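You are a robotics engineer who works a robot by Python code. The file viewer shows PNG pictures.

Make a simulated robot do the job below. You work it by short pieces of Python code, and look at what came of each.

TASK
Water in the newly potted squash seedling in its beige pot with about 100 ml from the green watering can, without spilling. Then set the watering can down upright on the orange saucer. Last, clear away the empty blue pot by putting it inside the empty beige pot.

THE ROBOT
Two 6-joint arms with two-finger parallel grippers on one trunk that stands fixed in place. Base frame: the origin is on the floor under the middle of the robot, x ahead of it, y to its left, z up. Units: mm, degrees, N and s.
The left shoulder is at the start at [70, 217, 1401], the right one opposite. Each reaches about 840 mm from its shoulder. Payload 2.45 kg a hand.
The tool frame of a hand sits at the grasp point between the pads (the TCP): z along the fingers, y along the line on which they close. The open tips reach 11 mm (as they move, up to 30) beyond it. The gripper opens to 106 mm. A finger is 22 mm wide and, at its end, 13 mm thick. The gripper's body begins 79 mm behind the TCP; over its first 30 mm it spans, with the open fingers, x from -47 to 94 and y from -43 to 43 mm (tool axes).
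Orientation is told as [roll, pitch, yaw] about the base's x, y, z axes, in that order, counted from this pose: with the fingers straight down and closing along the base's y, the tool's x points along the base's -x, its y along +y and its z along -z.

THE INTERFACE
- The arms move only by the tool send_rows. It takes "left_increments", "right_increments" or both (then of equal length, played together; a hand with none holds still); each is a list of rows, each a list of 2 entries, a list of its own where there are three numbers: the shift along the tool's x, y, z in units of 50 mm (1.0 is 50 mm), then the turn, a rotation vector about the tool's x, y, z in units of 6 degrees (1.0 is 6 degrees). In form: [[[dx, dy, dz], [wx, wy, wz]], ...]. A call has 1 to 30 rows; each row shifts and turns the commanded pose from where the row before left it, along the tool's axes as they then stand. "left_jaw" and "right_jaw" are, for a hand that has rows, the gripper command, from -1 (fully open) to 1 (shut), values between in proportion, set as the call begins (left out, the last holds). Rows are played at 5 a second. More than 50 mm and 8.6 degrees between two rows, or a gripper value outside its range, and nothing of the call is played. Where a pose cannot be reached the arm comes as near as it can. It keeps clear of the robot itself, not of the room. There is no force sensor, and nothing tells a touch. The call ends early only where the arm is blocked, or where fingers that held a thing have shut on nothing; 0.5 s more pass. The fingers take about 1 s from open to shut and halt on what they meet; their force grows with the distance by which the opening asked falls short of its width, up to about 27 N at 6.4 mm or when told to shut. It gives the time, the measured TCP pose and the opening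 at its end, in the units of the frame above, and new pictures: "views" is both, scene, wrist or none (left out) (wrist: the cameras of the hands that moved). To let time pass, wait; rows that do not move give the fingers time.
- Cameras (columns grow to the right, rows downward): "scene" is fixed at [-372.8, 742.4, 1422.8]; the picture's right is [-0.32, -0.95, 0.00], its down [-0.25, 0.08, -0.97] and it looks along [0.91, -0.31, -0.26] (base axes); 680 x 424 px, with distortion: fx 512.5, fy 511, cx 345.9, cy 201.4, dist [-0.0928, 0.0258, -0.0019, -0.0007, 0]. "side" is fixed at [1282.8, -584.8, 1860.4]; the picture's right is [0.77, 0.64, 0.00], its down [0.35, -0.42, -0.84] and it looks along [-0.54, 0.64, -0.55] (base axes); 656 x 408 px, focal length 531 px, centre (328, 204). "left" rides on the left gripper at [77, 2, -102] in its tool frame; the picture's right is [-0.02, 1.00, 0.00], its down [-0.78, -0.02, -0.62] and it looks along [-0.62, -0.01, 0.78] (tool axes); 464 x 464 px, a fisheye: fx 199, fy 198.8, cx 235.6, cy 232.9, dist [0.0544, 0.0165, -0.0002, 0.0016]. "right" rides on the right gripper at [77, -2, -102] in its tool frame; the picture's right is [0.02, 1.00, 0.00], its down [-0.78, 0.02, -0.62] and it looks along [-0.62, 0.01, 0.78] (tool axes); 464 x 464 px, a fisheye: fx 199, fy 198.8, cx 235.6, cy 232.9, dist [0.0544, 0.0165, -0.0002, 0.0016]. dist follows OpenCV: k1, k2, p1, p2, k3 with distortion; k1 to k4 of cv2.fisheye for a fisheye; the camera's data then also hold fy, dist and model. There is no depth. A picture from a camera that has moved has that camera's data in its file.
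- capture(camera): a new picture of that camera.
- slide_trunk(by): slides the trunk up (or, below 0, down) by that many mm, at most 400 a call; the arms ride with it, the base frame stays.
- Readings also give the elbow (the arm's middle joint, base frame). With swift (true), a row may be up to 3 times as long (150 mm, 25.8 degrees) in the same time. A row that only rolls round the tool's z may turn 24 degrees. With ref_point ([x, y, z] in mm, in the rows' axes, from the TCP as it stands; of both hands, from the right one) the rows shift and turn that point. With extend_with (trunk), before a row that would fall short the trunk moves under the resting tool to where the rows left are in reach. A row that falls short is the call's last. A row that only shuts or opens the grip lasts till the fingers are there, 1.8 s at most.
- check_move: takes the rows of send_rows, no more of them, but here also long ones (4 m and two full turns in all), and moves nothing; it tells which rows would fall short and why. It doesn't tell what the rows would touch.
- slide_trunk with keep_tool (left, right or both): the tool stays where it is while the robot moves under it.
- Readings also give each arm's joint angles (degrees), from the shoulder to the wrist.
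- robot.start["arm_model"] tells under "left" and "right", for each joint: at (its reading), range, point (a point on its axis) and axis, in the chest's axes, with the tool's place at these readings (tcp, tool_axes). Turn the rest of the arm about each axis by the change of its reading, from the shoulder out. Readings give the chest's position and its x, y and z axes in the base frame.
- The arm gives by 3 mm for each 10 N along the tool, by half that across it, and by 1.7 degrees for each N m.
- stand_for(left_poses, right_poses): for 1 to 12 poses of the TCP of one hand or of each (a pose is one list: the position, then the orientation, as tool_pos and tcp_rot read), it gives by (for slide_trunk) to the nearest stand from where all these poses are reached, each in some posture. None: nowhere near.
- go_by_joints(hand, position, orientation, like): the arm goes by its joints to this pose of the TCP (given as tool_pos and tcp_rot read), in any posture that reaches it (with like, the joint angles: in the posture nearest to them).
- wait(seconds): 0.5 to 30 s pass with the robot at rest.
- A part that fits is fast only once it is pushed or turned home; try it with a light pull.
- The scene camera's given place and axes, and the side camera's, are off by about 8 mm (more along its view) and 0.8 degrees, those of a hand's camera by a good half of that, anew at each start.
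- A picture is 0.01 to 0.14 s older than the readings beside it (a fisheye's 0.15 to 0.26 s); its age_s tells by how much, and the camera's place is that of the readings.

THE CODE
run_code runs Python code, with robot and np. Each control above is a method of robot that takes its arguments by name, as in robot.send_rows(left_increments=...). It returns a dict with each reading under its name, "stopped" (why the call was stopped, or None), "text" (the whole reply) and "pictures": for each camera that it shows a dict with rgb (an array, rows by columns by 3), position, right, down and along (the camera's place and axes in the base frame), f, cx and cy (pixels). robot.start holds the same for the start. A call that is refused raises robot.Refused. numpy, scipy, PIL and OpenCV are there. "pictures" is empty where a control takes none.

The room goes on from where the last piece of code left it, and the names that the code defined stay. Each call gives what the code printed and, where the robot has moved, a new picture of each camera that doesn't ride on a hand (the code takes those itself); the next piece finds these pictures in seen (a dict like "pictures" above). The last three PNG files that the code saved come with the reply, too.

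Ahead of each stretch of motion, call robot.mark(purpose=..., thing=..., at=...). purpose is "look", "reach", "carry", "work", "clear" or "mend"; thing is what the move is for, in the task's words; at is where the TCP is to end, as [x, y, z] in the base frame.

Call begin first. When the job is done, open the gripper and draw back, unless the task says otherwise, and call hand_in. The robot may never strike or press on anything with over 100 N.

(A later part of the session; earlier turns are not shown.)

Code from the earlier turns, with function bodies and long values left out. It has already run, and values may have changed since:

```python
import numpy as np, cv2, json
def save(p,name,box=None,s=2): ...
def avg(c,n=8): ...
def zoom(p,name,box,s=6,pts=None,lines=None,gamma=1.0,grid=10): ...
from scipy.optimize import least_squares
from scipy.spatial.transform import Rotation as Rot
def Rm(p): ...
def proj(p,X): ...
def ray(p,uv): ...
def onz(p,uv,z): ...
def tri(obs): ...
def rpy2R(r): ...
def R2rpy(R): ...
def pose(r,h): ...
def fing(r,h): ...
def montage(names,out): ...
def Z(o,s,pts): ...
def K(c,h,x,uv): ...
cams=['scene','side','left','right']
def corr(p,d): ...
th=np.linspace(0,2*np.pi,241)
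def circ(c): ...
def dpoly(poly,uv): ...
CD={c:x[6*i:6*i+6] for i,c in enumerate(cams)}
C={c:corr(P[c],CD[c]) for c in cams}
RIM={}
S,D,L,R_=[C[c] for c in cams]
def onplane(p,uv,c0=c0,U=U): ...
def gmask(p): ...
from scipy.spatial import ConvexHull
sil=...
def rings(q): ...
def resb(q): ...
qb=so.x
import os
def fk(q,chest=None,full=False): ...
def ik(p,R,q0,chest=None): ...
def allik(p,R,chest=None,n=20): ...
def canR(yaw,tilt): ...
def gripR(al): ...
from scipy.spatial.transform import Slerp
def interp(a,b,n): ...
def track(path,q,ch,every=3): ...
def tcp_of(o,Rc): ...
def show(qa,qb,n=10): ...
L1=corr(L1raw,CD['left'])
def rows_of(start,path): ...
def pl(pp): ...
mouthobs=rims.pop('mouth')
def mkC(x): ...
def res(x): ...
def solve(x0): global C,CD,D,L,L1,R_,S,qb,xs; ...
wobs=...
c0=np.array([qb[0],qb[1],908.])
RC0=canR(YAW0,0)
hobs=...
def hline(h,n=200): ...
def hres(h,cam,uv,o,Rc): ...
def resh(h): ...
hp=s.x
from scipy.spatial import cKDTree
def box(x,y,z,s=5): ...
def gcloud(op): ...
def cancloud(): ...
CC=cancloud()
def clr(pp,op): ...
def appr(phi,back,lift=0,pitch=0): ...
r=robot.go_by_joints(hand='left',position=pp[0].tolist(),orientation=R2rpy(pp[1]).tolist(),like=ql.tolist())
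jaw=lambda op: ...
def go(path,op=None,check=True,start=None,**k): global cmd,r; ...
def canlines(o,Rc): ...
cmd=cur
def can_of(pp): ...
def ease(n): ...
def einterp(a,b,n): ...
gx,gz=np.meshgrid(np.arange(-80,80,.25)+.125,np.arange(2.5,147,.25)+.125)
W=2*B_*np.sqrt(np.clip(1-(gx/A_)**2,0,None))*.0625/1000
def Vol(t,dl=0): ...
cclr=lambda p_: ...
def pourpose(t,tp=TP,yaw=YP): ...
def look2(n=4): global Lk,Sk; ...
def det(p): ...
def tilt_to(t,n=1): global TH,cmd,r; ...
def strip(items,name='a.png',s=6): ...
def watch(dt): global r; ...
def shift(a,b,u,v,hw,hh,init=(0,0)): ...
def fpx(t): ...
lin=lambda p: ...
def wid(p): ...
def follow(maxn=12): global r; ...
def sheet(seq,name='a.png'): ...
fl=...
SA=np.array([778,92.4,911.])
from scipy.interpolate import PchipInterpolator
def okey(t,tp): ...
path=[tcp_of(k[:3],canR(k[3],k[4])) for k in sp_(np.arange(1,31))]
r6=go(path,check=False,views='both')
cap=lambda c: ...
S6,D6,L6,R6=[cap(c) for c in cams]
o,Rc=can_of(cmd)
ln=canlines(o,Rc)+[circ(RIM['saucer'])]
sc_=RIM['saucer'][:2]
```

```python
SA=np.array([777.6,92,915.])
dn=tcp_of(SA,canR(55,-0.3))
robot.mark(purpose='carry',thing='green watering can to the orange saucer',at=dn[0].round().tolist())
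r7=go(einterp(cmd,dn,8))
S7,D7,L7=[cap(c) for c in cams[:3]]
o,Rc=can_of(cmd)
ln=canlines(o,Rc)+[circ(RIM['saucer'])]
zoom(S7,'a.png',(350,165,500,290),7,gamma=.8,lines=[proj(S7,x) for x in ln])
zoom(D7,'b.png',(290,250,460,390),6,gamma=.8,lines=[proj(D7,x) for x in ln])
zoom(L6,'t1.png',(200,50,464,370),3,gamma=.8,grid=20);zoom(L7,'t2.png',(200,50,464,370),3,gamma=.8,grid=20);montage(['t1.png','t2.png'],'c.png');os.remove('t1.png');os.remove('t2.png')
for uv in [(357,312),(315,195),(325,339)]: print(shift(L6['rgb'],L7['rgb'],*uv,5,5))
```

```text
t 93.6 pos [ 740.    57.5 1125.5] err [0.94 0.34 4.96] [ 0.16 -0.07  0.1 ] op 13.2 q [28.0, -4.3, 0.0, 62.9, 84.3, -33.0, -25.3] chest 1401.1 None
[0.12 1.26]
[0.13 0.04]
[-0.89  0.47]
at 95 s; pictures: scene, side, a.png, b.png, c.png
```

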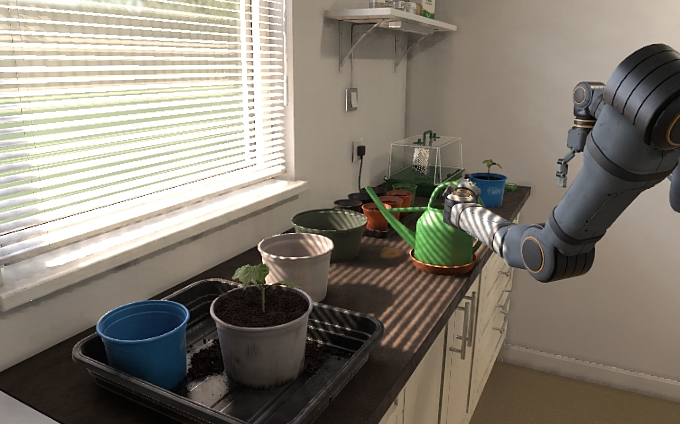

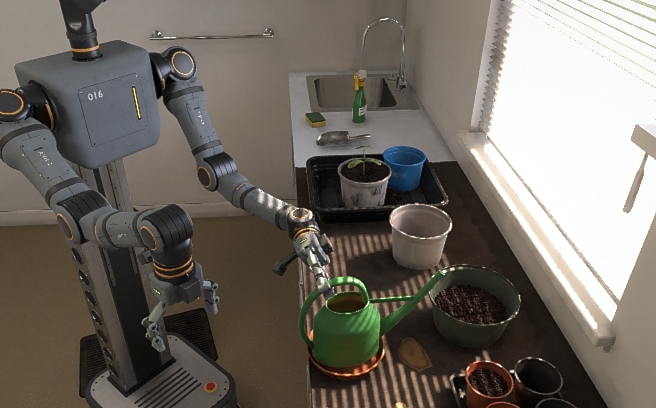

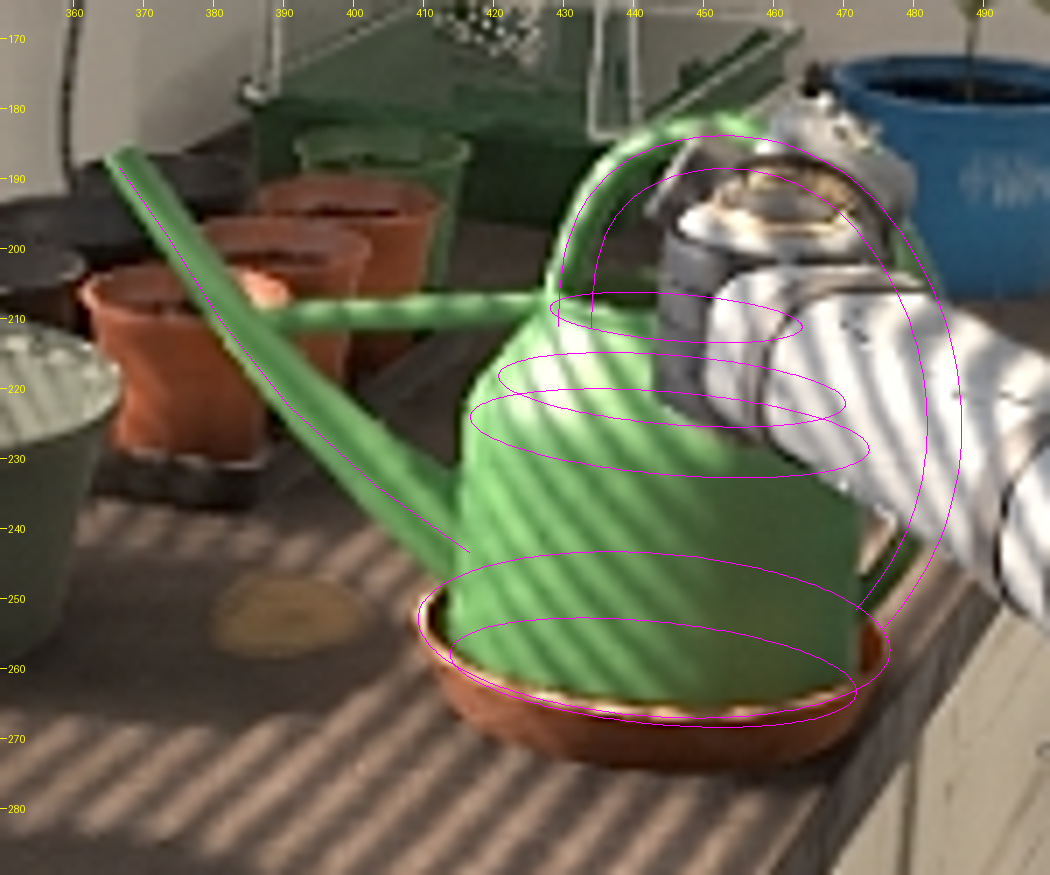

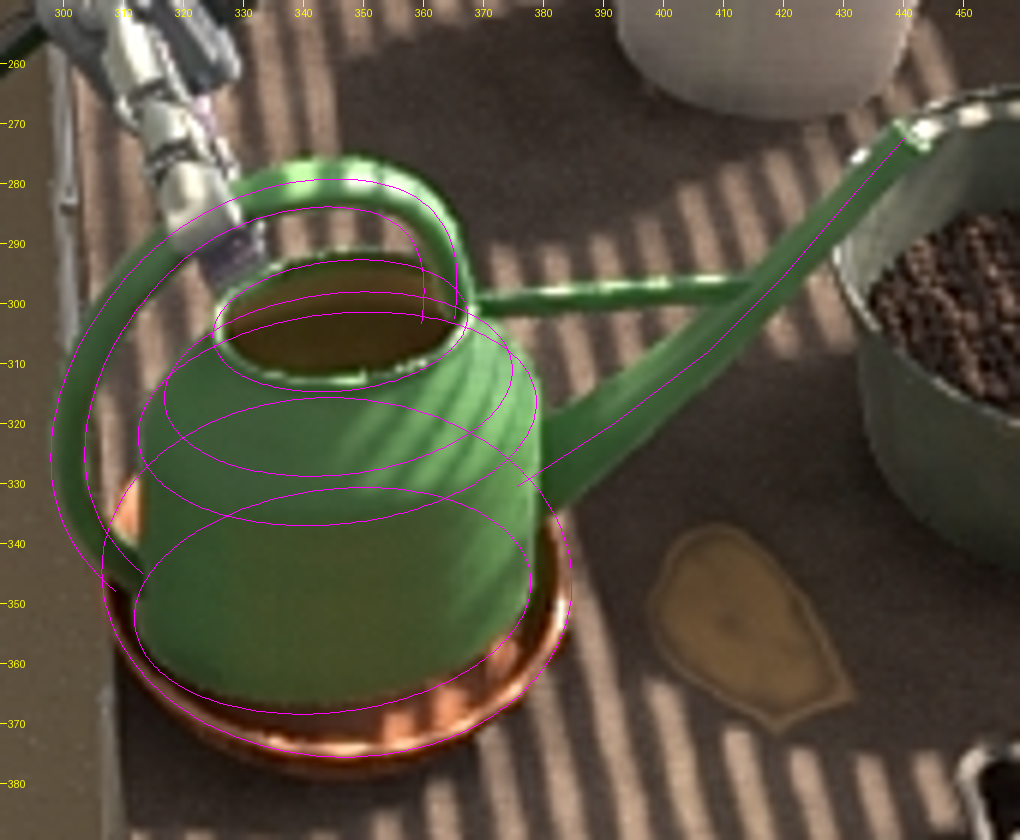

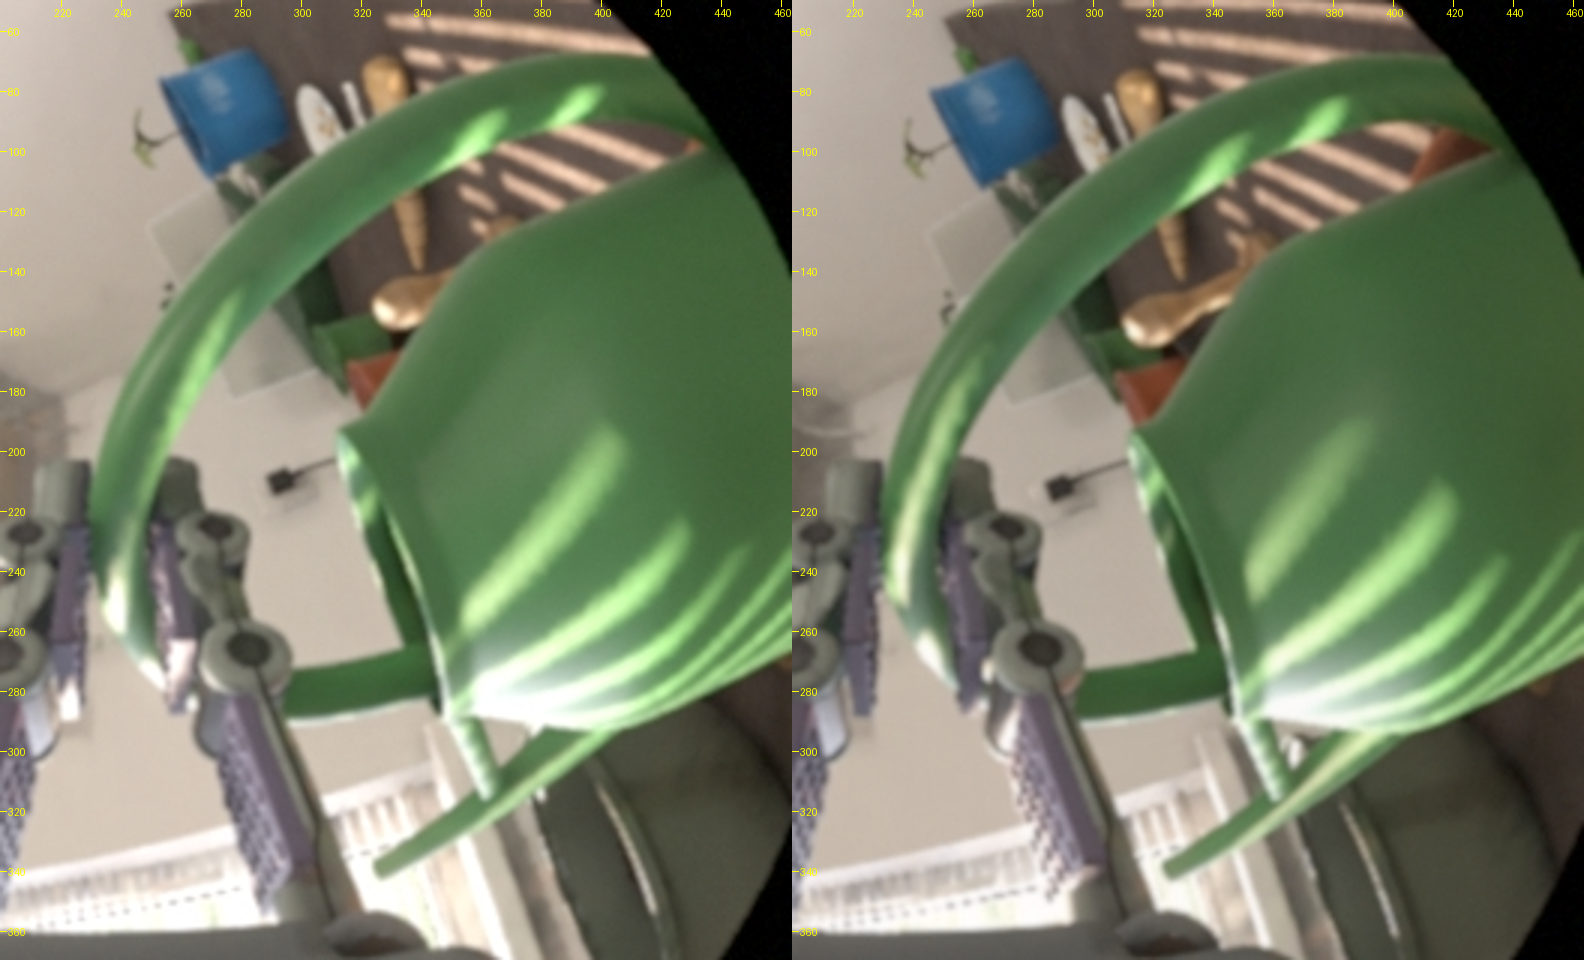

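```python
robot.mark(purpose='clear',thing='green watering can',at=(cmd[0]-60*cmd[1][:,2]).round().tolist())
r8=go([cmd],40,check=False)
S8,D8,L8,R8=[cap(c) for c in cams]
ln=canlines(SA+[0,0,3],canR(55,0))+[circ(RIM['saucer'])]
zoom(D8,'t1.png',(290,250,460,390),5,gamma=.8,lines=[proj(D8,x) for x in ln])
zoom(R8,'t2.png',(320,160,464,335),4,gamma=.8,grid=20,lines=[proj(R8,x) for x in ln]);montage(['t1.png','t2.png'],'a.png');os.remove('t1.png');os.remove('t2.png')
def rimgrip(c,psi,lean,d,tap=3):
    ps,la=np.radians([psi,lean]);y=np.array([np.cos(ps),np.sin(ps),0]);t=np.array([y[1],-y[0],0]);dn=np.array([0,0,-1.])
    z=dn*np.cos(la)+t*np.sin(la);R=Rot.from_rotvec(-t*np.radians(tap)).as_matrix()@np.c_[np.cross(y,z),y,z]
    corner=np.array(c[:3])+y*(c[3]-d*np.tan(np.radians(tap)))+[0,0,2.5-d]
    return (corner-R@[11,0,30],R)
for psi,lean in [(150,45),(155,45),(155,50)]:
    bg=rimgrip(RIM['blue'],psi,lean,14);print(bg[0],bg[1][:,2],[q.round().tolist() for q in allik(*bg,r8,10)],robot.stand_for(left_poses=[pl(bg)])['text'])
    be=rimgrip(np.r_[RIM['empty'][:2],1048,71.5],psi-30,lean,14);print(be[0],[q.round().tolist() for q in allik(*be,r8,10)])
```

```text
t 96.5 pos [ 740.    56.6 1121. ] err [ 0.94 -0.56  0.46] [-0.35  0.28 -0.1 ] op 40.7 q [27.9, -4.3, 0.0, 62.8, 83.6, -33.0, -24.7] chest 1401.3 None
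[ 379.04  850.12 1039.54] [ 0.39  0.59 -0.71] [[-6.0, 70.0, 0.0, 47.0, 58.0, -30.0, 33.0], [-6.0, 70.0, 0.0, 47.0, -122.0, 30.0, -147.0]] by: 0.0
[ 660.7   566.36 1065.45] [[30.0, 36.0, 0.0, 61.0, 21.0, -52.0, 17.0], [30.0, 36.0, 0.0, 61.0, -159.0, 52.0, -163.0]]
[ 377.17  843.99 1039.54] [ 0.33  0.63 -0.71] [[-8.0, 71.0, 0.0, 51.0, 49.0, -33.0, 48.0], [-8.0, 71.0, 0.0, 51.0, -131.0, 33.0, -132.0]] by: 0.0
[ 656.01  561.99 1065.45] [[29.0, 35.0, 0.0, 64.0, 15.0, -54.0, 26.0]]
[ 376.19  841.71 1038.26] [ 0.35  0.68 -0.64] [[-15.0, 72.0, 0.0, 55.0, 37.0, -29.0, 64.0], [-15.0, 72.0, 0.0, 55.0, -143.0, 29.0, -116.0]] by: 0.0
[ 654.02  560.51 1064.17] [[25.0, 35.0, 0.0, 67.0, 12.0, -50.0, 30.0]]
at 102 s; pictures: scene, side, a.png
```

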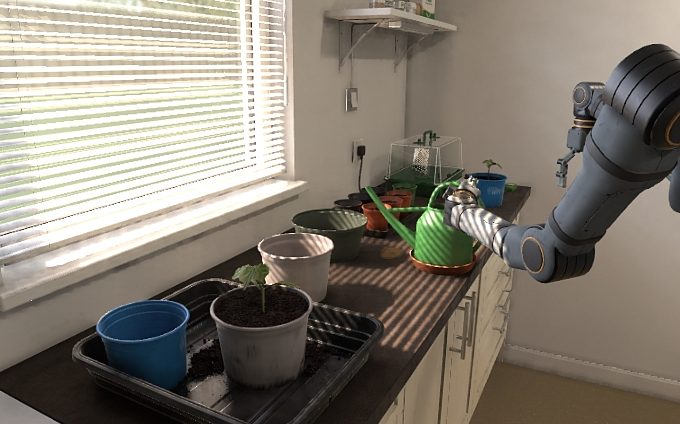

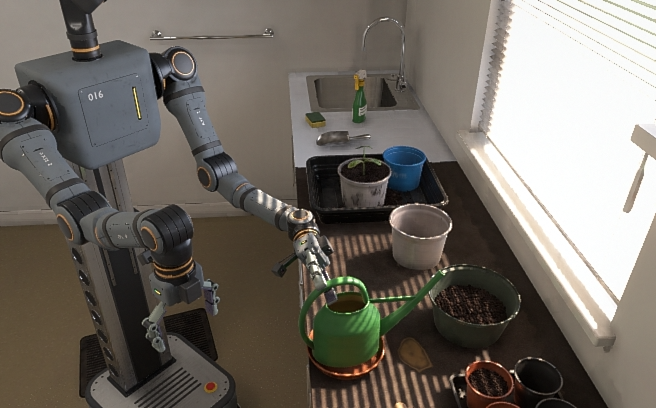

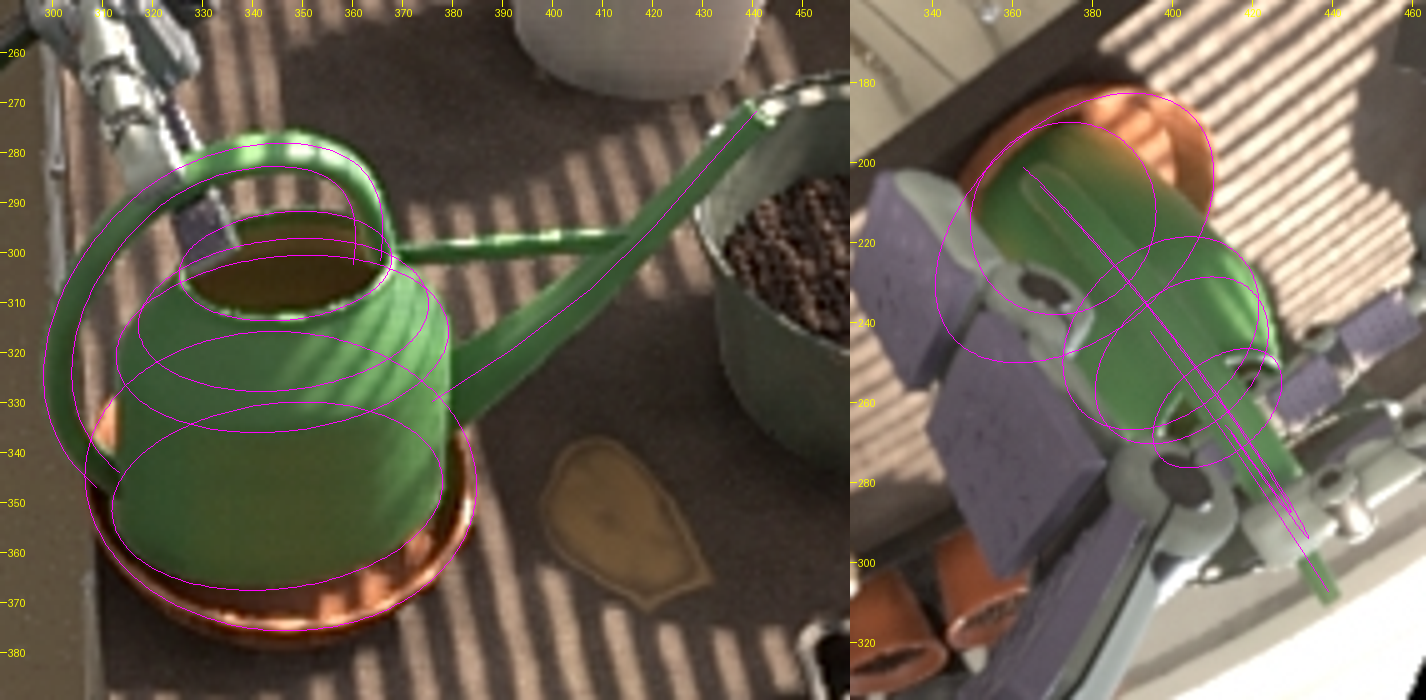

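```python
CO=np.array([778,92,919.5]);CR=canR(55,0);tree=cKDTree(CC@CR.T+CO)
bg=rimgrip(RIM['blue'],153,45,14)
wd=(cmd[0]-58*cmd[1][:,2]+[0,0,4],cmd[1]);bpre=(bg[0]+[0,0,45],bg[1])
sl=Slerp([0,1],Rot.from_matrix([cmd[1],bg[1]]))
p8,R8_=pose(r8,'left');camt=R8_.T@(L8['position']-p8);axt=R8_.T@L8['along'];print(camt,axt)
best=[]
for s_ in (.4,.5,.6,.7,.8):
  for pit in (0,10,20):
    R=sl(s_).as_matrix();ax=np.cross(R[:,2],[0,0,-1]);R=Rot.from_rotvec(ax/np.linalg.norm(ax)*np.radians(pit)).as_matrix()@R
    for az in range(90,170,10):
        for h in (140,170,200,230):
            zen=31;v=np.array([h*np.tan(np.radians(zen))*np.cos(np.radians(az)),h*np.tan(np.radians(zen))*np.sin(np.radians(az)),h]);cam=CO+[0,0,147]+v
            ang=np.degrees(np.arccos(-v@(R@axt)/np.linalg.norm(v)));p=cam-R@camt
            best.append((round(np.linalg.norm(p-wd[0])+np.linalg.norm(p-[480,650,1190])),round(ang),s_,pit,az,h,p.round().tolist()))
print(np.linalg.norm(wd[0]-[480,650,1190]))
print(sorted(best,key=lambda b:b[1])[:5]);print(sorted([b for b in best if b[1]<56])[:8])
```

```text
[ 84.88  -3.27 -97.79] [-0.62 -0.02  0.78]
601.8523381467622
[(730, 51, 0.4, 20, 160, 140, [810.0, 176.0, 1167.0]), (717, 51, 0.4, 20, 160, 170, [793.0, 182.0, 1197.0]), (714, 51, 0.4, 20, 160, 200, [776.0, 188.0, 1227.0]), (720, 51, 0.4, 20, 160, 230, [759.0, 194.0, 1257.0]), (714, 51, 0.5, 20, 160, 140, [801.0, 187.0, 1161.0])]
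[(672, 54, 0.7, 20, 160, 200, [746.0, 218.0, 1213.0]), (674, 54, 0.7, 20, 160, 170, [763.0, 212.0, 1183.0]), (679, 54, 0.7, 20, 160, 230, [729.0, 225.0, 1243.0]), (685, 52, 0.6, 20, 160, 200, [757.0, 210.0, 1216.0]), (686, 54, 0.7, 20, 160, 140, [780.0, 206.0, 1153.0]), (687, 52, 0.6, 20, 160, 170, [774.0, 203.0, 1186.0]), (690, 52, 0.6, 20, 160, 230, [740.0, 216.0, 1246.0]), (699, 51, 0.5, 20, 160, 200, [767.0, 199.0, 1221.0])]
at 102 s; pictures: none, as the robot has not moved
```

```python
R=sl(.6).as_matrix();ax=np.cross(R[:,2],[0,0,-1]);R=Rot.from_rotvec(ax/np.linalg.norm(ax)*np.radians(20)).as_matrix()@R
lk2=(np.array([738,217,1238.]),R)
def spline(ps,ts):
    Ra=ps[0][1];K=np.array([np.r_[p,Rot.from_matrix(Ra.T@R).as_rotvec()] for p,R in ps])
    f=PchipInterpolator(np.r_[-1,ts,ts[-1]+1],np.vstack([K[0],K,K[-1]]))
    return [(k[:3],Ra@Rot.from_rotvec(k[3:]).as_matrix()) for k in f(np.arange(1,ts[-1]+1))]
mid=(np.array([693,135,1175.]),Slerp([0,1],Rot.from_matrix([cmd[1],R]))(.36).as_matrix())
path=spline([cmd,wd,mid,lk2],[0,4,9,17])
print([round(clr(p_,41)) for p_ in path]);track(path,r['left_joint angles'],r,2)
assert min(clr(p_,41) for p_ in path)>6
robot.mark(purpose='clear',thing='green watering can',at=lk2[0].round().tolist())
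r9=go(path)
P9=avg('left',6);L9=corr(P9,CD['left'])
ell=lambda a,b,z,o=CO,Rc=CR:np.c_[a*np.cos(th),b*np.sin(th),0*th+z]@Rc.T+o
zoom(L9,'a.png',(0,0,464,464),2,gamma=.8,grid=40,lines=[proj(L9,x) for x in canlines(CO,CR)+[circ(RIM[k]) for k in RIM]])
print(proj(L9,CO+[0,0,147]))
```

```text
[12, 14, 25, 32, 36, 44, 50, 58, 65, 72, 80, 89, 98, 107, 116, 122, 124]
0 [ 732.   61. 1121.] [ 27.  -4.   0.  64.  85. -33. -26.] 0.0 elb [ 231.  196. 1150.] wr [ 553.  185. 1123.]
2 [ 699.   80. 1123.] [ 19.  -1.   0.  75.  82. -35. -19.] 0.0 elb [ 197.  207. 1131.] wr [ 521.  204. 1125.]
4 [ 692.   99. 1130.] [ 17.   1.   0.  80.  77. -35. -12.] 0.0 elb [ 188.  219. 1127.] wr [ 512.  220. 1138.]
6 [ 692.  117. 1152.] [ 18.   1.   0.  89.  49. -41.  17.] 0.0 elb [ 190.  221. 1128.] wr [ 507.  221. 1195.]
8 [ 693.  135. 1175.] [ 22.   0.   0.  95.  27. -55.  36.] 0.0 elb [ 209.  216. 1137.] wr [ 509.  216. 1257.]
10 [ 701.  159. 1195.] [ 30.  -1.   0.  95.  15. -69.  45.] 0.0 elb [ 244.  212. 1158.] wr [ 527.  212. 1314.]
12 [ 716.  186. 1215.] [ 42.  -2.   0.  86.   4. -83.  49.] 0.0 elb [ 290.  206. 1199.] wr [ 565.  205. 1370.]
14 [ 731.  208. 1231.] [ 53.  -2.   0.  73.  -4. -90.  50.] 0.0 elb [ 326.  204. 1246.] wr [ 606.  199. 1408.]
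16 [ 738.  217. 1238.] [ 58.  -2.   0.  65.  -7. -92.  51.] 0.0 elb [ 339.  203. 1270.] wr [ 625.  196. 1422.]
t 107.5 pos [ 738.8  217.3 1237.9] err [ 0.8  0.3 -0.1] [-0.22  0.3  -0.18] op 40.7 q [57.9, -2.4, 0.0, 66.4, -7.6, -93.0, 51.2] chest 1399.6 None
left 5.855836243268852
[[192.48  46.5 ]]
at 110 s; pictures: scene, side, a.png
```

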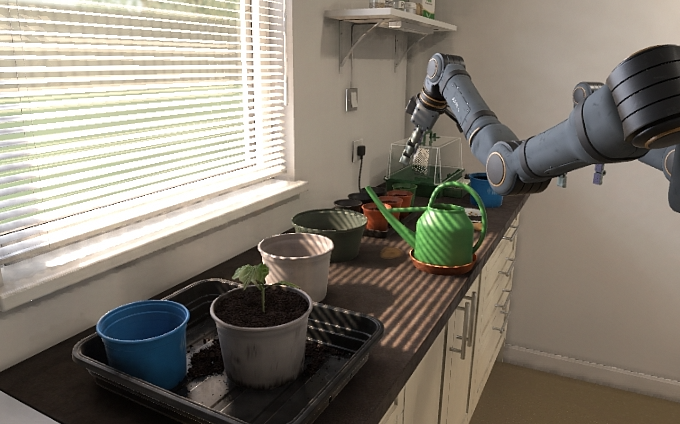

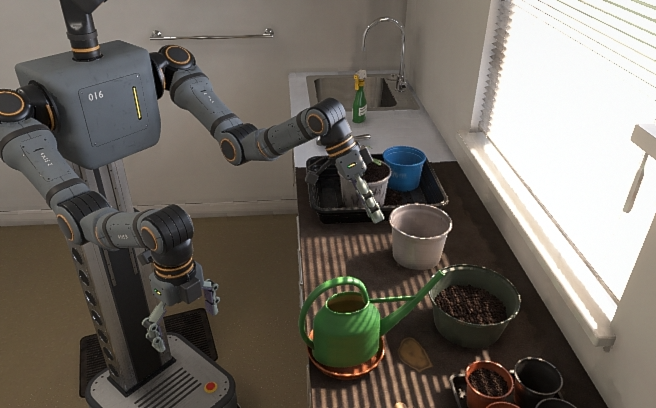

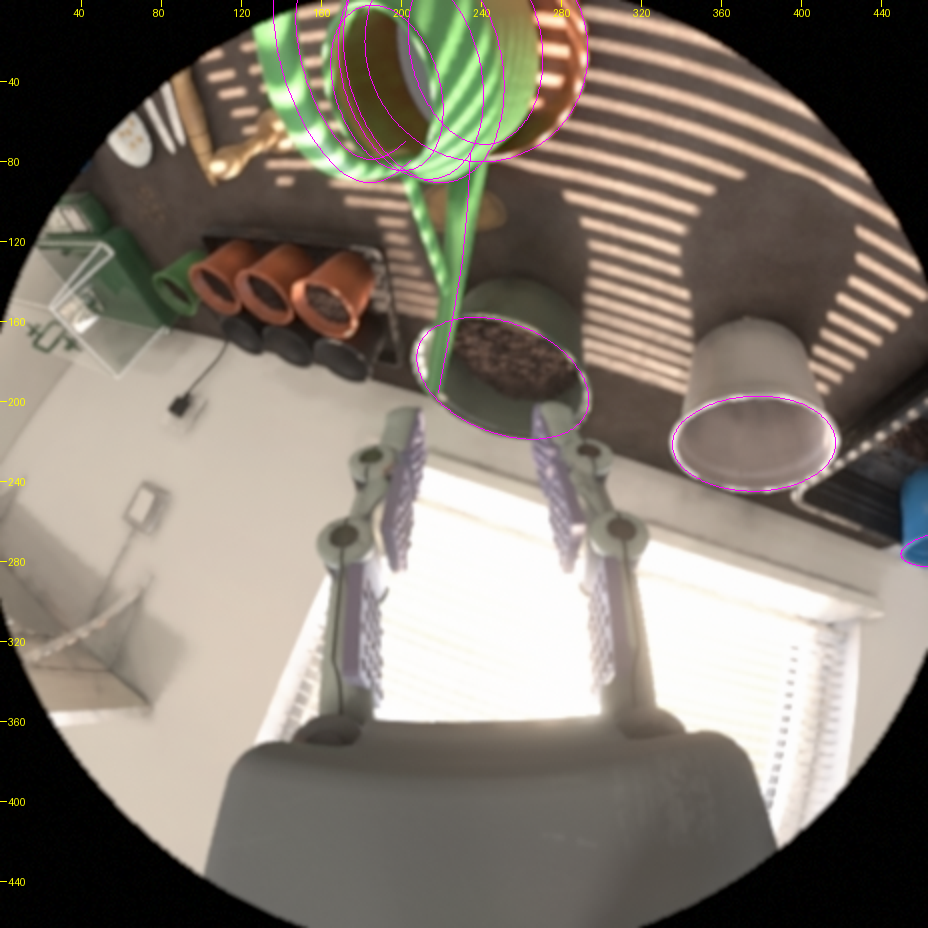

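```python
S9,D9,R9=[cap(c) for c in('scene','side','right')]
zoom(L9,'a.png',(120,0,300,105),8,gamma=.8)
zoom(S9,'t1.png',(355,170,495,285),6,gamma=.8);zoom(D9,'t2.png',(290,260,455,390),5,gamma=.8);montage(['t1.png','t2.png'],'b.png');os.remove('t1.png');os.remove('t2.png')
zoom(R9,'c.png',(335,170,464,320),6,gamma=.8)
```

```text
at 114 s; pictures: a.png, b.png, c.png
```

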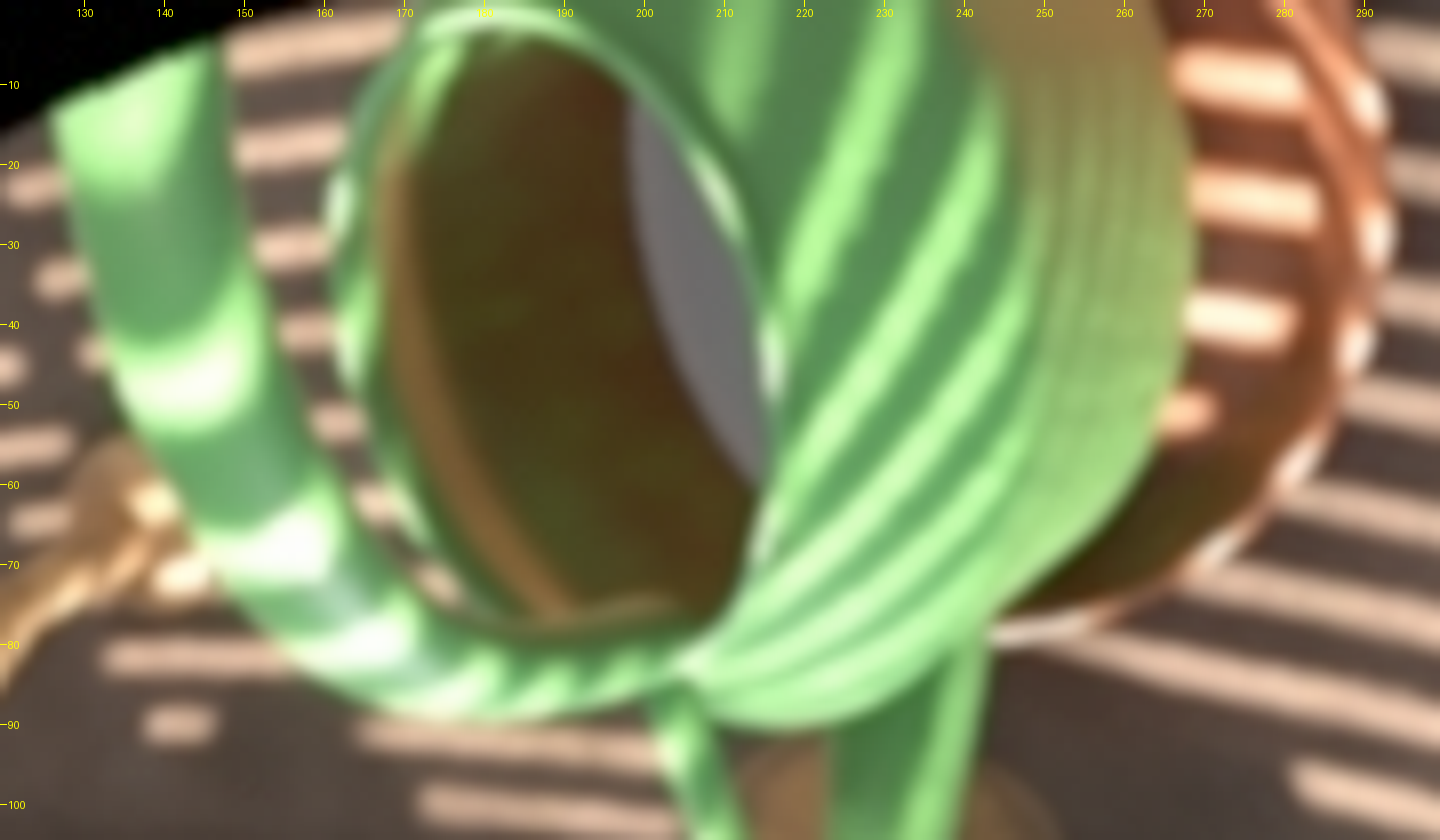

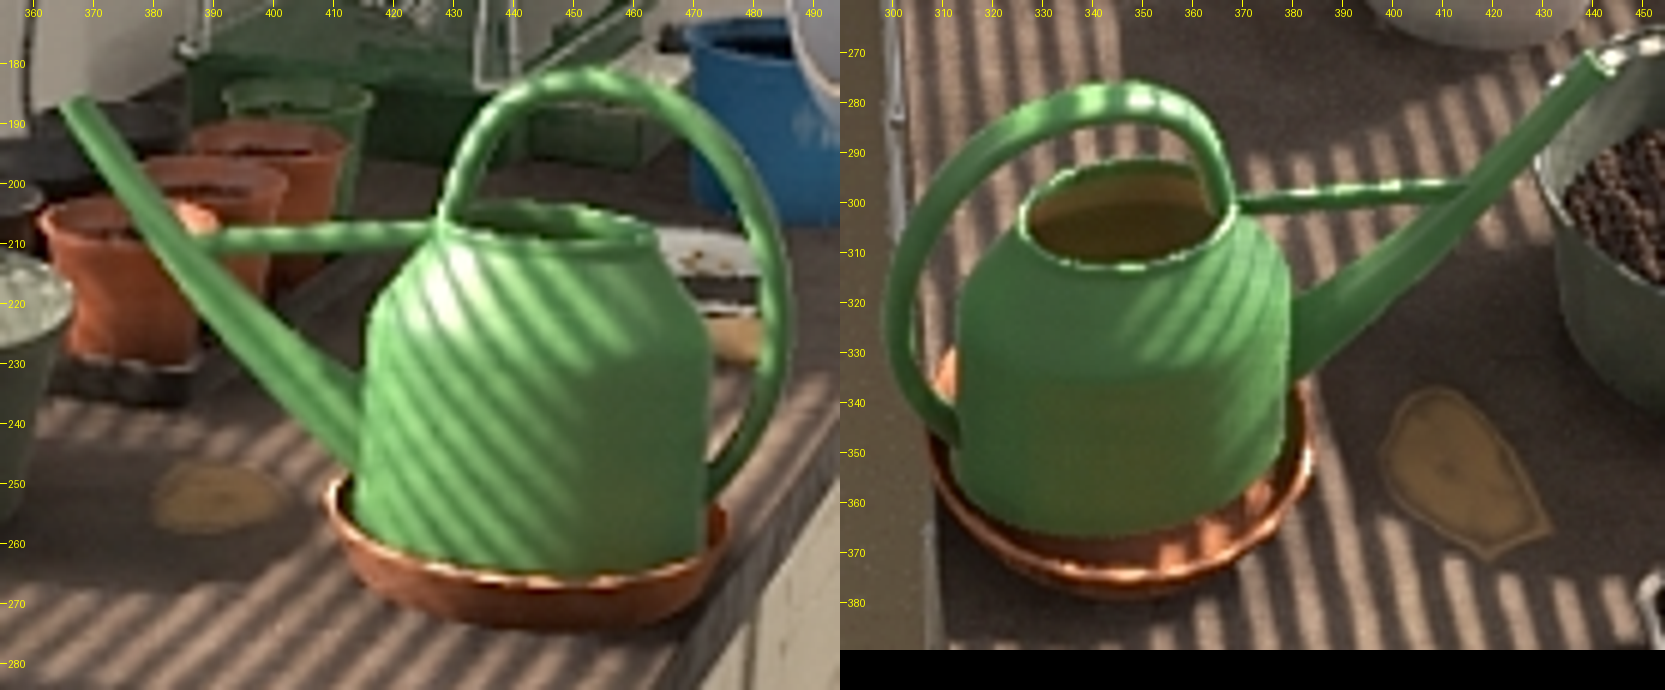

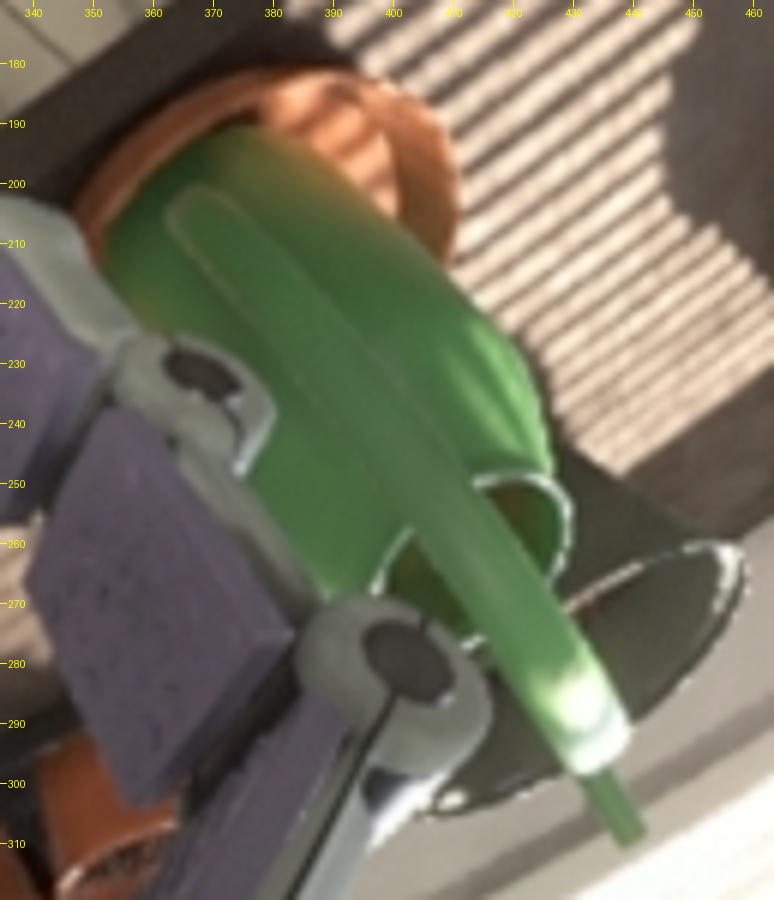

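```python
z9=lambda p:Z((120,0),8,p)
O9=dict(mouth=z9([(440,30),(500,18),(560,28),(630,72),(710,190),(752,275),(772,360),(776,450),(763,545),(735,620),(695,662),(405,510),(350,340),(338,205),(365,100)]),
 handle=z9([(60,160),(85,280),(115,400),(165,500),(215,575),(290,660),(380,706),(480,722),(580,708),(228,90),(245,200),(275,320),(320,430),(365,515),(420,585),(480,625)]),
 sil=z9([(1165,50),(1188,140),(1198,240),(1188,340),(1160,425),(1110,510),(1050,570),(930,685),(860,722),(790,731),(730,718)]),
 water=z9([(629,115),(629,180),(640,260),(665,340),(700,410),(745,472)]),tip=np.array([216.3,198.5]))
O1=dict(mouth=mouthobs['L1'],handle=hobs['L1'],sil=sil['L1'],water=wobs['L1'])
RL=[(x-c0)@RC0 for x in rings(qb)]
def fitcan(cam,O,o0,Rc0,sa):
    def T(x): Rc=Rc0@Rot.from_rotvec(np.radians(x[3:6])).as_matrix();return o0+x[:3]+(Rc0-Rc)@[0,0,147],Rc
    def f(x):
        o,Rc=T(x);w=proj(cam,np.vstack(RL)@Rc.T+o);h=ConvexHull(w).vertices
        return np.r_[dpoly(proj(cam,RL[-1]@Rc.T+o),O['mouth'])/.5,hres(hp,cam,O['handle'],o,Rc)/.7,dpoly(w[np.r_[h,h[0]]],O['sil'])/.7,x[:3]/3,x[3:6]/sa,
          dpoly(proj(cam,ell(qb[2]*1.01-2,qb[3]*1.01-2,x[6],o,Rc)),O['water'])/.4]
    s=least_squares(f,[0,0,0,0,0,0,28.]);print(s.x,np.sqrt(np.mean(s.fun**2)),np.sqrt(np.linalg.inv(s.jac.T@s.jac)[6,6]),'V',W[gz<s.x[6]].sum());return s
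for sa in(.3,1.):
    fitcan(L1,O1,c0,RC0,sa);s=fitcan(L9,O9,CO,CR,sa)
print(s.fun)
```

```text
[ 0.17  0.   -0.13  0.02 -0.12 -0.12 32.81] 0.5455824073390244 1.1040300584032325 V 376.3705425908129
[ 1.98 -3.11  1.91  0.48 -0.29  0.1  24.71] 0.7908984244482965 0.966792370768759 V 277.40124512231864
[ 0.15 -0.01 -0.08  0.04 -0.17 -0.24 32.89] 0.5373165160388589 1.4534233760384703 V 379.45421146593685
[ 2.15 -3.24  1.56  0.63 -0.43  0.34 25.35] 0.7348699587182543 1.0562836299338345 V 283.60367823472893
[-0.05 -0.02  0.84  0.96 -1.39 -0.13 -0.33 -1.01 -1.03  0.31  0.65  0.25 -1.59 -0.22  0.73 -0.86 -0.98  0.42  0.51  0.51  0.88 -0.48 -0.99  0.32
  0.31  0.5   0.16  0.02 -0.38 -0.39  0.26  0.38  0.34 -0.01  0.    0.39  0.1  -0.63 -2.35 -1.04 -0.08  0.77  0.72 -1.08  0.52  0.63 -0.43  0.34
 -0.02  0.48  0.87  0.51 -0.36 -1.57]
at 114 s; pictures: none, as the robot has not moved
```

```python
leaf=onz(L,Z((250,105),7,[(330,320),(375,255),(445,240),(480,350),(465,405),(410,415),(400,330)]),1110);print(leaf)
plant=np.vstack([box((leaf[:,0].min(),leaf[:,0].max()),(leaf[:,1].min(),leaf[:,1].max()),(1085,1120)),np.linspace([419,630,1080],[407,569,1072],20),np.linspace([419,630,1080],[470,657,1068],20)])
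def potcloud(c,h,rb): return np.vstack([circ([c[0],c[1],c[2]+2-t*h,c[3]+2-t*(c[3]+2-rb)])[::2] for t in np.linspace(0,1,25)])
tree=cKDTree(np.vstack([plant,potcloud(RIM['seed'],125,68),potcloud(RIM['empty'],125,68),CC@CR.T+CO]))
bpre=(bg[0]+[0,0,42],bg[1]);sl=Slerp([0,1],Rot.from_matrix([cmd[1],bg[1]]))
path=spline([cmd,(np.array([610,490,1222.]),sl(.42).as_matrix()),(np.array([450,735,1180.]),sl(.85).as_matrix()),(bpre[0]+[8,-14,45],sl(.99).as_matrix()),bpre],[0,9,17,22,26])
print([round(clr(p_,40)) for p_ in path+[bg]]);track(path,r['left_joint angles'],r,3)
print([round(np.linalg.norm(x[0])*50) for x in rows_of(cmd,path)])
assert min(clr(p_,40) for p_ in path)>25
robot.mark(purpose='reach',thing='empty blue pot',at=bg[0].round().tolist())
r10=go(path,30)
L10=corr(avg('left',4),CD['left']);S10,D10=cap('scene'),cap('side')
zoom(L10,'a.png',(0,0,464,464),2,gamma=.7,grid=40,lines=[proj(L10,circ(RIM[k])) for k in ('blue','seed')])
def fing2(pp,op,e=30):
    return [np.array([[-11,s*op/2,e-30],[-11,s*op/2,e],[11,s*op/2,e],[11,s*op/2,e-30]])@pp[1].T+pp[0] for s in(-1,1)]
zoom(S10,'b.png',(60,220,240,400),5,gamma=.7,grid=20,lines=[proj(S10,x) for x in [circ(RIM['blue'])]+fing2(cmd,30)])
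```

```text
[[ 396.43  621.29 1110.  ]
 [ 373.97  634.1  1110.  ]
 [ 367.56  657.29 1110.  ]
 [ 404.09  675.16 1110.  ]
 [ 423.88  672.9  1110.  ]
 [ 428.4   653.46 1110.  ]
 [ 398.74  645.76 1110.  ]]
[129, 142, 163, 191, 174, 162, 156, 154, 153, 156, 143, 115, 94, 75, 63, 61, 54, 45, 35, 24, 22, 22, 22, 24, 27, 28, 15]
0 [ 735.  223. 1238.] [ 58.  -2.   0.  66.  -7. -92.  51.] 0.0 elb [ 338.  206. 1266.] wr [ 622.  201. 1422.]
3 [ 701.  301. 1234.] [ 51.   7.   0.  77.  -3. -97.  48.] 0.0 elb [ 320.  252. 1239.] wr [ 590.  265. 1417.]
6 [ 646.  419. 1227.] [ 43.  25.   0.  87.   9. -99.  48.] 0.0 elb [ 276.  341. 1222.] wr [ 540.  361. 1408.]
9 [ 592.  521. 1219.] [ 32.  45.   0.  91.  24. -93.  51.] 0.0 elb [ 209.  426. 1239.] wr [ 491.  444. 1395.]
12 [ 529.  620. 1206.] [ 11.  73.   0.  91.  45. -75.  62.] 0.0 elb [ 117.  500. 1322.] wr [ 435.  523. 1376.]
13 [ 507.  651. 1200.] [ -5.  90.   0.  89.  58. -61.  70.] 3.9 elb [ 101.  512. 1398.] wr [ 421.  548. 1368.]
14 [ 486.  682. 1194.] [ -6.  90.   0.  84.  58. -60.  67.] 13.9 elb [ 101.  512. 1397.] wr [ 417.  574. 1362.]
15 [ 467.  710. 1187.] [ -8.  90.   0.  80.  59. -58.  64.] 21.3 elb [ 101.  512. 1397.] wr [ 410.  599. 1354.]
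16 [ 450.  735. 1180.] [ -9.  90.   0.  75.  60. -56.  61.] 26.0 elb [ 100.  512. 1396.] wr [ 400.  624. 1346.]
17 [ 434.  759. 1172.] [-12.  90.   0.  71.  62. -53.  58.] 28.5 elb [ 100.  512. 1395.] wr [ 389.  647. 1336.]
18 [ 418.  783. 1161.] [-14.  90.   0.  66.  64. -48.  55.] 28.9 elb [ 100.  512. 1393.] wr [ 373.  671. 1323.]
19 [ 403.  805. 1150.] [-18.  90.   0.  62.  67. -43.  53.] 27.0 elb [  99.  512. 1392.] wr [ 356.  691. 1309.]
20 [ 392.  822. 1138.] [-22.  90.   0.  59.  70. -38.  51.] 23.3 elb [  99.  512. 1390.] wr [ 340.  706. 1294.]
21 [ 386.  832. 1127.] [-25.  90.   0.  57.  72. -34.  51.] 19.0 elb [  98.  512. 1388.] wr [ 329.  713. 1281.]
22 [ 383.  838. 1113.] [-28.  90.   0.  57.  72. -30.  52.] 13.9 elb [  97.  512. 1387.] wr [ 320.  714. 1266.]
23 [ 380.  842. 1099.] [-32.  90.   0.  57.  72. -27.  55.] 7.8 elb [  96.  512. 1385.] wr [ 311.  715. 1251.]
24 [ 378.  845. 1087.] [-35.  90.   0.  57.  71. -24.  57.] 2.4 elb [  96.  512. 1384.] wr [ 304.  714. 1239.]
25 [ 378.  846. 1082.] [-36.  90.   0.  57.  70. -23.  58.] 0.0 elb [  95.  512. 1383.] wr [ 301.  713. 1235.]
[7, 19, 29, 36, 42, 44, 44, 42, 38, 36, 38, 40, 40, 39, 37, 35, 31, 30, 31, 29, 24, 17, 15, 16, 13, 5]
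Traceback (most recent call last):
  File "code48", line 10, in <module>
    assert min(clr(p_,40) for p_ in path)>25
           ^^^^^^^^^^^^^^^^^^^^^^^^^^^^^^^^^
AssertionError
at 114 s; pictures: none, as the robot has not moved
```

```python
def gcloud(op):
    e=11+19*np.sqrt(max(0,1-(op/106)**2));o=op/2;out=[box((-47,47),(-43,43),(-135,-79),10),box((47,104),(-24,24),(-135,-88),8),box((-45,45),(-45,45),(-260,-135),15)]
    for s in(-1,1): out+=[box((-11,11),(s*o,s*(o+13)),(e-30,e)),box((-13,13),(s*o,s*(o+21)),(e-78,e-26))]
    return np.vstack(out)
bg=rimgrip(RIM['blue'],153,46,14);hd=np.array([np.cos(np.radians(63)),np.sin(np.radians(63)),0])
bpre=(bg[0]+[0,0,42]+16*hd,bg[1]);sl=Slerp([0,1],Rot.from_matrix([cmd[1],bg[1]]))
path=spline([cmd,(np.array([655,490,1222.]),sl(.42).as_matrix()),(np.array([515,770,1185.]),sl(.85).as_matrix()),(bpre[0]+[32,-2,50],sl(.99).as_matrix()),bpre],[0,9,17,22,26])
print([round(clr(p_,40)) for p_ in path+[bg]]);track(path+[bg],r['left_joint angles'],r,1)
print([round(np.linalg.norm(x[0])*50) for x in rows_of(cmd,path)])
```

```text
[129, 141, 160, 180, 174, 160, 155, 154, 152, 148, 150, 153, 139, 107, 82, 67, 57, 49, 41, 40, 42, 38, 34, 37, 43, 46, 28]
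0 [ 736.  223. 1238.] [ 58.  -2.   0.  66.  -7. -92.  51.] 0.0 elb [ 339.  206. 1267.] wr [ 623.  201. 1422.]
1 [ 732.  240. 1237.] [ 57.   0.   0.  68.  -7. -93.  50.] 0.0 elb [ 337.  215. 1262.] wr [ 619.  215. 1421.]
2 [ 725.  266. 1236.] [ 56.   3.   0.  70.  -5. -94.  49.] 0.0 elb [ 333.  229. 1256.] wr [ 613.  236. 1419.]
3 [ 715.  299. 1234.] [ 54.   6.   0.  72.  -4. -95.  48.] 0.0 elb [ 327.  248. 1250.] wr [ 604.  262. 1417.]
4 [ 705.  336. 1232.] [ 52.  11.   0.  75.  -1. -95.  47.] 0.0 elb [ 320.  271. 1244.] wr [ 595.  292. 1414.]
5 [ 693.  376. 1230.] [ 50.  16.   0.  76.   1. -95.  46.] 0.0 elb [ 311.  296. 1240.] wr [ 585.  325. 1411.]
6 [ 680.  416. 1227.] [ 49.  21.   0.  77.   4. -94.  45.] 0.0 elb [ 299.  322. 1239.] wr [ 574.  358. 1407.]
7 [ 667.  455. 1225.] [ 47.  26.   0.  77.   7. -93.  45.] 0.0 elb [ 287.  346. 1239.] wr [ 563.  389. 1403.]
8 [ 655.  490. 1222.] [ 45.  31.   0.  77.  10. -91.  44.] 0.0 elb [ 274.  367. 1241.] wr [ 552.  418. 1399.]
9 [ 642.  524. 1219.] [ 43.  35.   0.  77.  13. -90.  44.] 0.0 elb [ 260.  387. 1244.] wr [ 540.  446. 1394.]
10 [ 626.  562. 1216.] [ 41.  40.   0.  76.  17. -87.  43.] 0.0 elb [ 243.  407. 1249.] wr [ 527.  477. 1389.]
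11 [ 610.  601. 1212.] [ 39.  45.   0.  74.  20. -84.  43.] 0.0 elb [ 226.  426. 1256.] wr [ 513.  509. 1383.]
12 [ 591.  640. 1208.] [ 37.  50.   0.  72.  23. -80.  42.] 0.0 elb [ 209.  443. 1265.] wr [ 497.  541. 1376.]
13 [ 573.  677. 1203.] [ 34.  54.   0.  69.  26. -76.  41.] 0.0 elb [ 193.  457. 1274.] wr [ 480.  572. 1369.]
14 [ 553.  713. 1197.] [ 32.  58.   0.  66.  29. -71.  40.] 0.0 elb [ 179.  468. 1283.] wr [ 464.  602. 1361.]
15 [ 534.  744. 1191.] [ 30.  61.   0.  63.  32. -67.  39.] 0.0 elb [ 167.  476. 1291.] wr [ 446.  628. 1353.]
16 [ 515.  770. 1185.] [ 27.  64.   0.  60.  35. -63.  38.] 0.0 elb [ 156.  483. 1298.] wr [ 430.  650. 1344.]
17 [ 495.  794. 1177.] [ 23.  67.   0.  58.  38. -59.  38.] 0.0 elb [ 144.  489. 1305.] wr [ 411.  670. 1334.]
18 [ 472.  817. 1167.] [ 19.  70.   0.  55.  42. -55.  37.] 0.0 elb [ 133.  494. 1311.] wr [ 391.  689. 1322.]
19 [ 451.  838. 1155.] [ 15.  72.   0.  52.  46. -50.  36.] 0.0 elb [ 123.  497. 1317.] wr [ 370.  706. 1309.]
20 [ 431.  852. 1143.] [ 10.  73.   0.  50.  49. -46.  35.] 0.0 elb [ 115.  500. 1321.] wr [ 352.  719. 1295.]
21 [ 417.  858. 1131.] [  4.  75.   0.  50.  53. -42.  37.] 0.0 elb [ 106.  502. 1325.] wr [ 339.  724. 1282.]
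22 [ 406.  859. 1117.] [ -2.  76.   0.  51.  56. -39.  39.] 0.0 elb [  98.  504. 1330.] wr [ 327.  724. 1268.]
23 [ 395.  860. 1101.] [ -6.  77.   0.  51.  57. -35.  41.] 0.0 elb [  93.  504. 1329.] wr [ 317.  725. 1251.]
24 [ 388.  860. 1087.] [ -8.  76.   0.  51.  58. -34.  42.] 0.0 elb [  90.  504. 1325.] wr [ 310.  725. 1238.]
25 [ 385.  860. 1081.] [ -9.  76.   0.  50.  57. -33.  42.] 0.0 elb [  89.  503. 1323.] wr [ 307.  725. 1232.]
26 [ 378.  846. 1039.] [-10.  71.   0.  51.  51. -30.  46.] 0.0 elb [  84.  497. 1302.] wr [ 300.  711. 1190.]
[6, 18, 27, 34, 39, 42, 42, 41, 37, 37, 40, 43, 43, 43, 41, 37, 33, 32, 34, 32, 27, 20, 18, 19, 16, 6]
at 114 s; pictures: none, as the robot has not moved
```

```python
robot.mark(purpose='reach',thing='empty blue pot',at=bg[0].round().tolist())
r10=go(path,30)
L10=corr(avg('left',4),CD['left']);S10,D10=cap('scene'),cap('side')
zoom(L10,'a.png',(0,0,464,464),2,gamma=.7,grid=40,lines=[proj(L10,circ(RIM[k])) for k in ('blue','seed')])
def fing2(pp,op,e=30):
    return [np.array([[-11,s*op/2,e-30],[-11,s*op/2,e],[11,s*op/2,e],[11,s*op/2,e-30]])@pp[1].T+pp[0] for s in(-1,1)]
zoom(S10,'b.png',(60,200,280,400),5,gamma=.7,grid=20,lines=[proj(S10,x) for x in [circ(RIM['blue'])]+fing2(cmd,30)])
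zoom(D10,'c.png',(330,90,450,200),7,gamma=.7,grid=20,lines=[proj(D10,x) for x in [circ(RIM['blue'])]+fing2(cmd,30)])
```

```text
t 120.6 pos [ 386.5  863.1 1078.8] err [ 1.6   2.84 -2.5 ] [ 0.12  0.31 -0.09] op 30.3 q [-10.8, 76.6, 0.0, 50.9, 58.9, -32.0, 42.6] chest 1400.3 None
left 1.4286738817201603
at 123 s; pictures: scene, side, a.png, b.png, c.png
```

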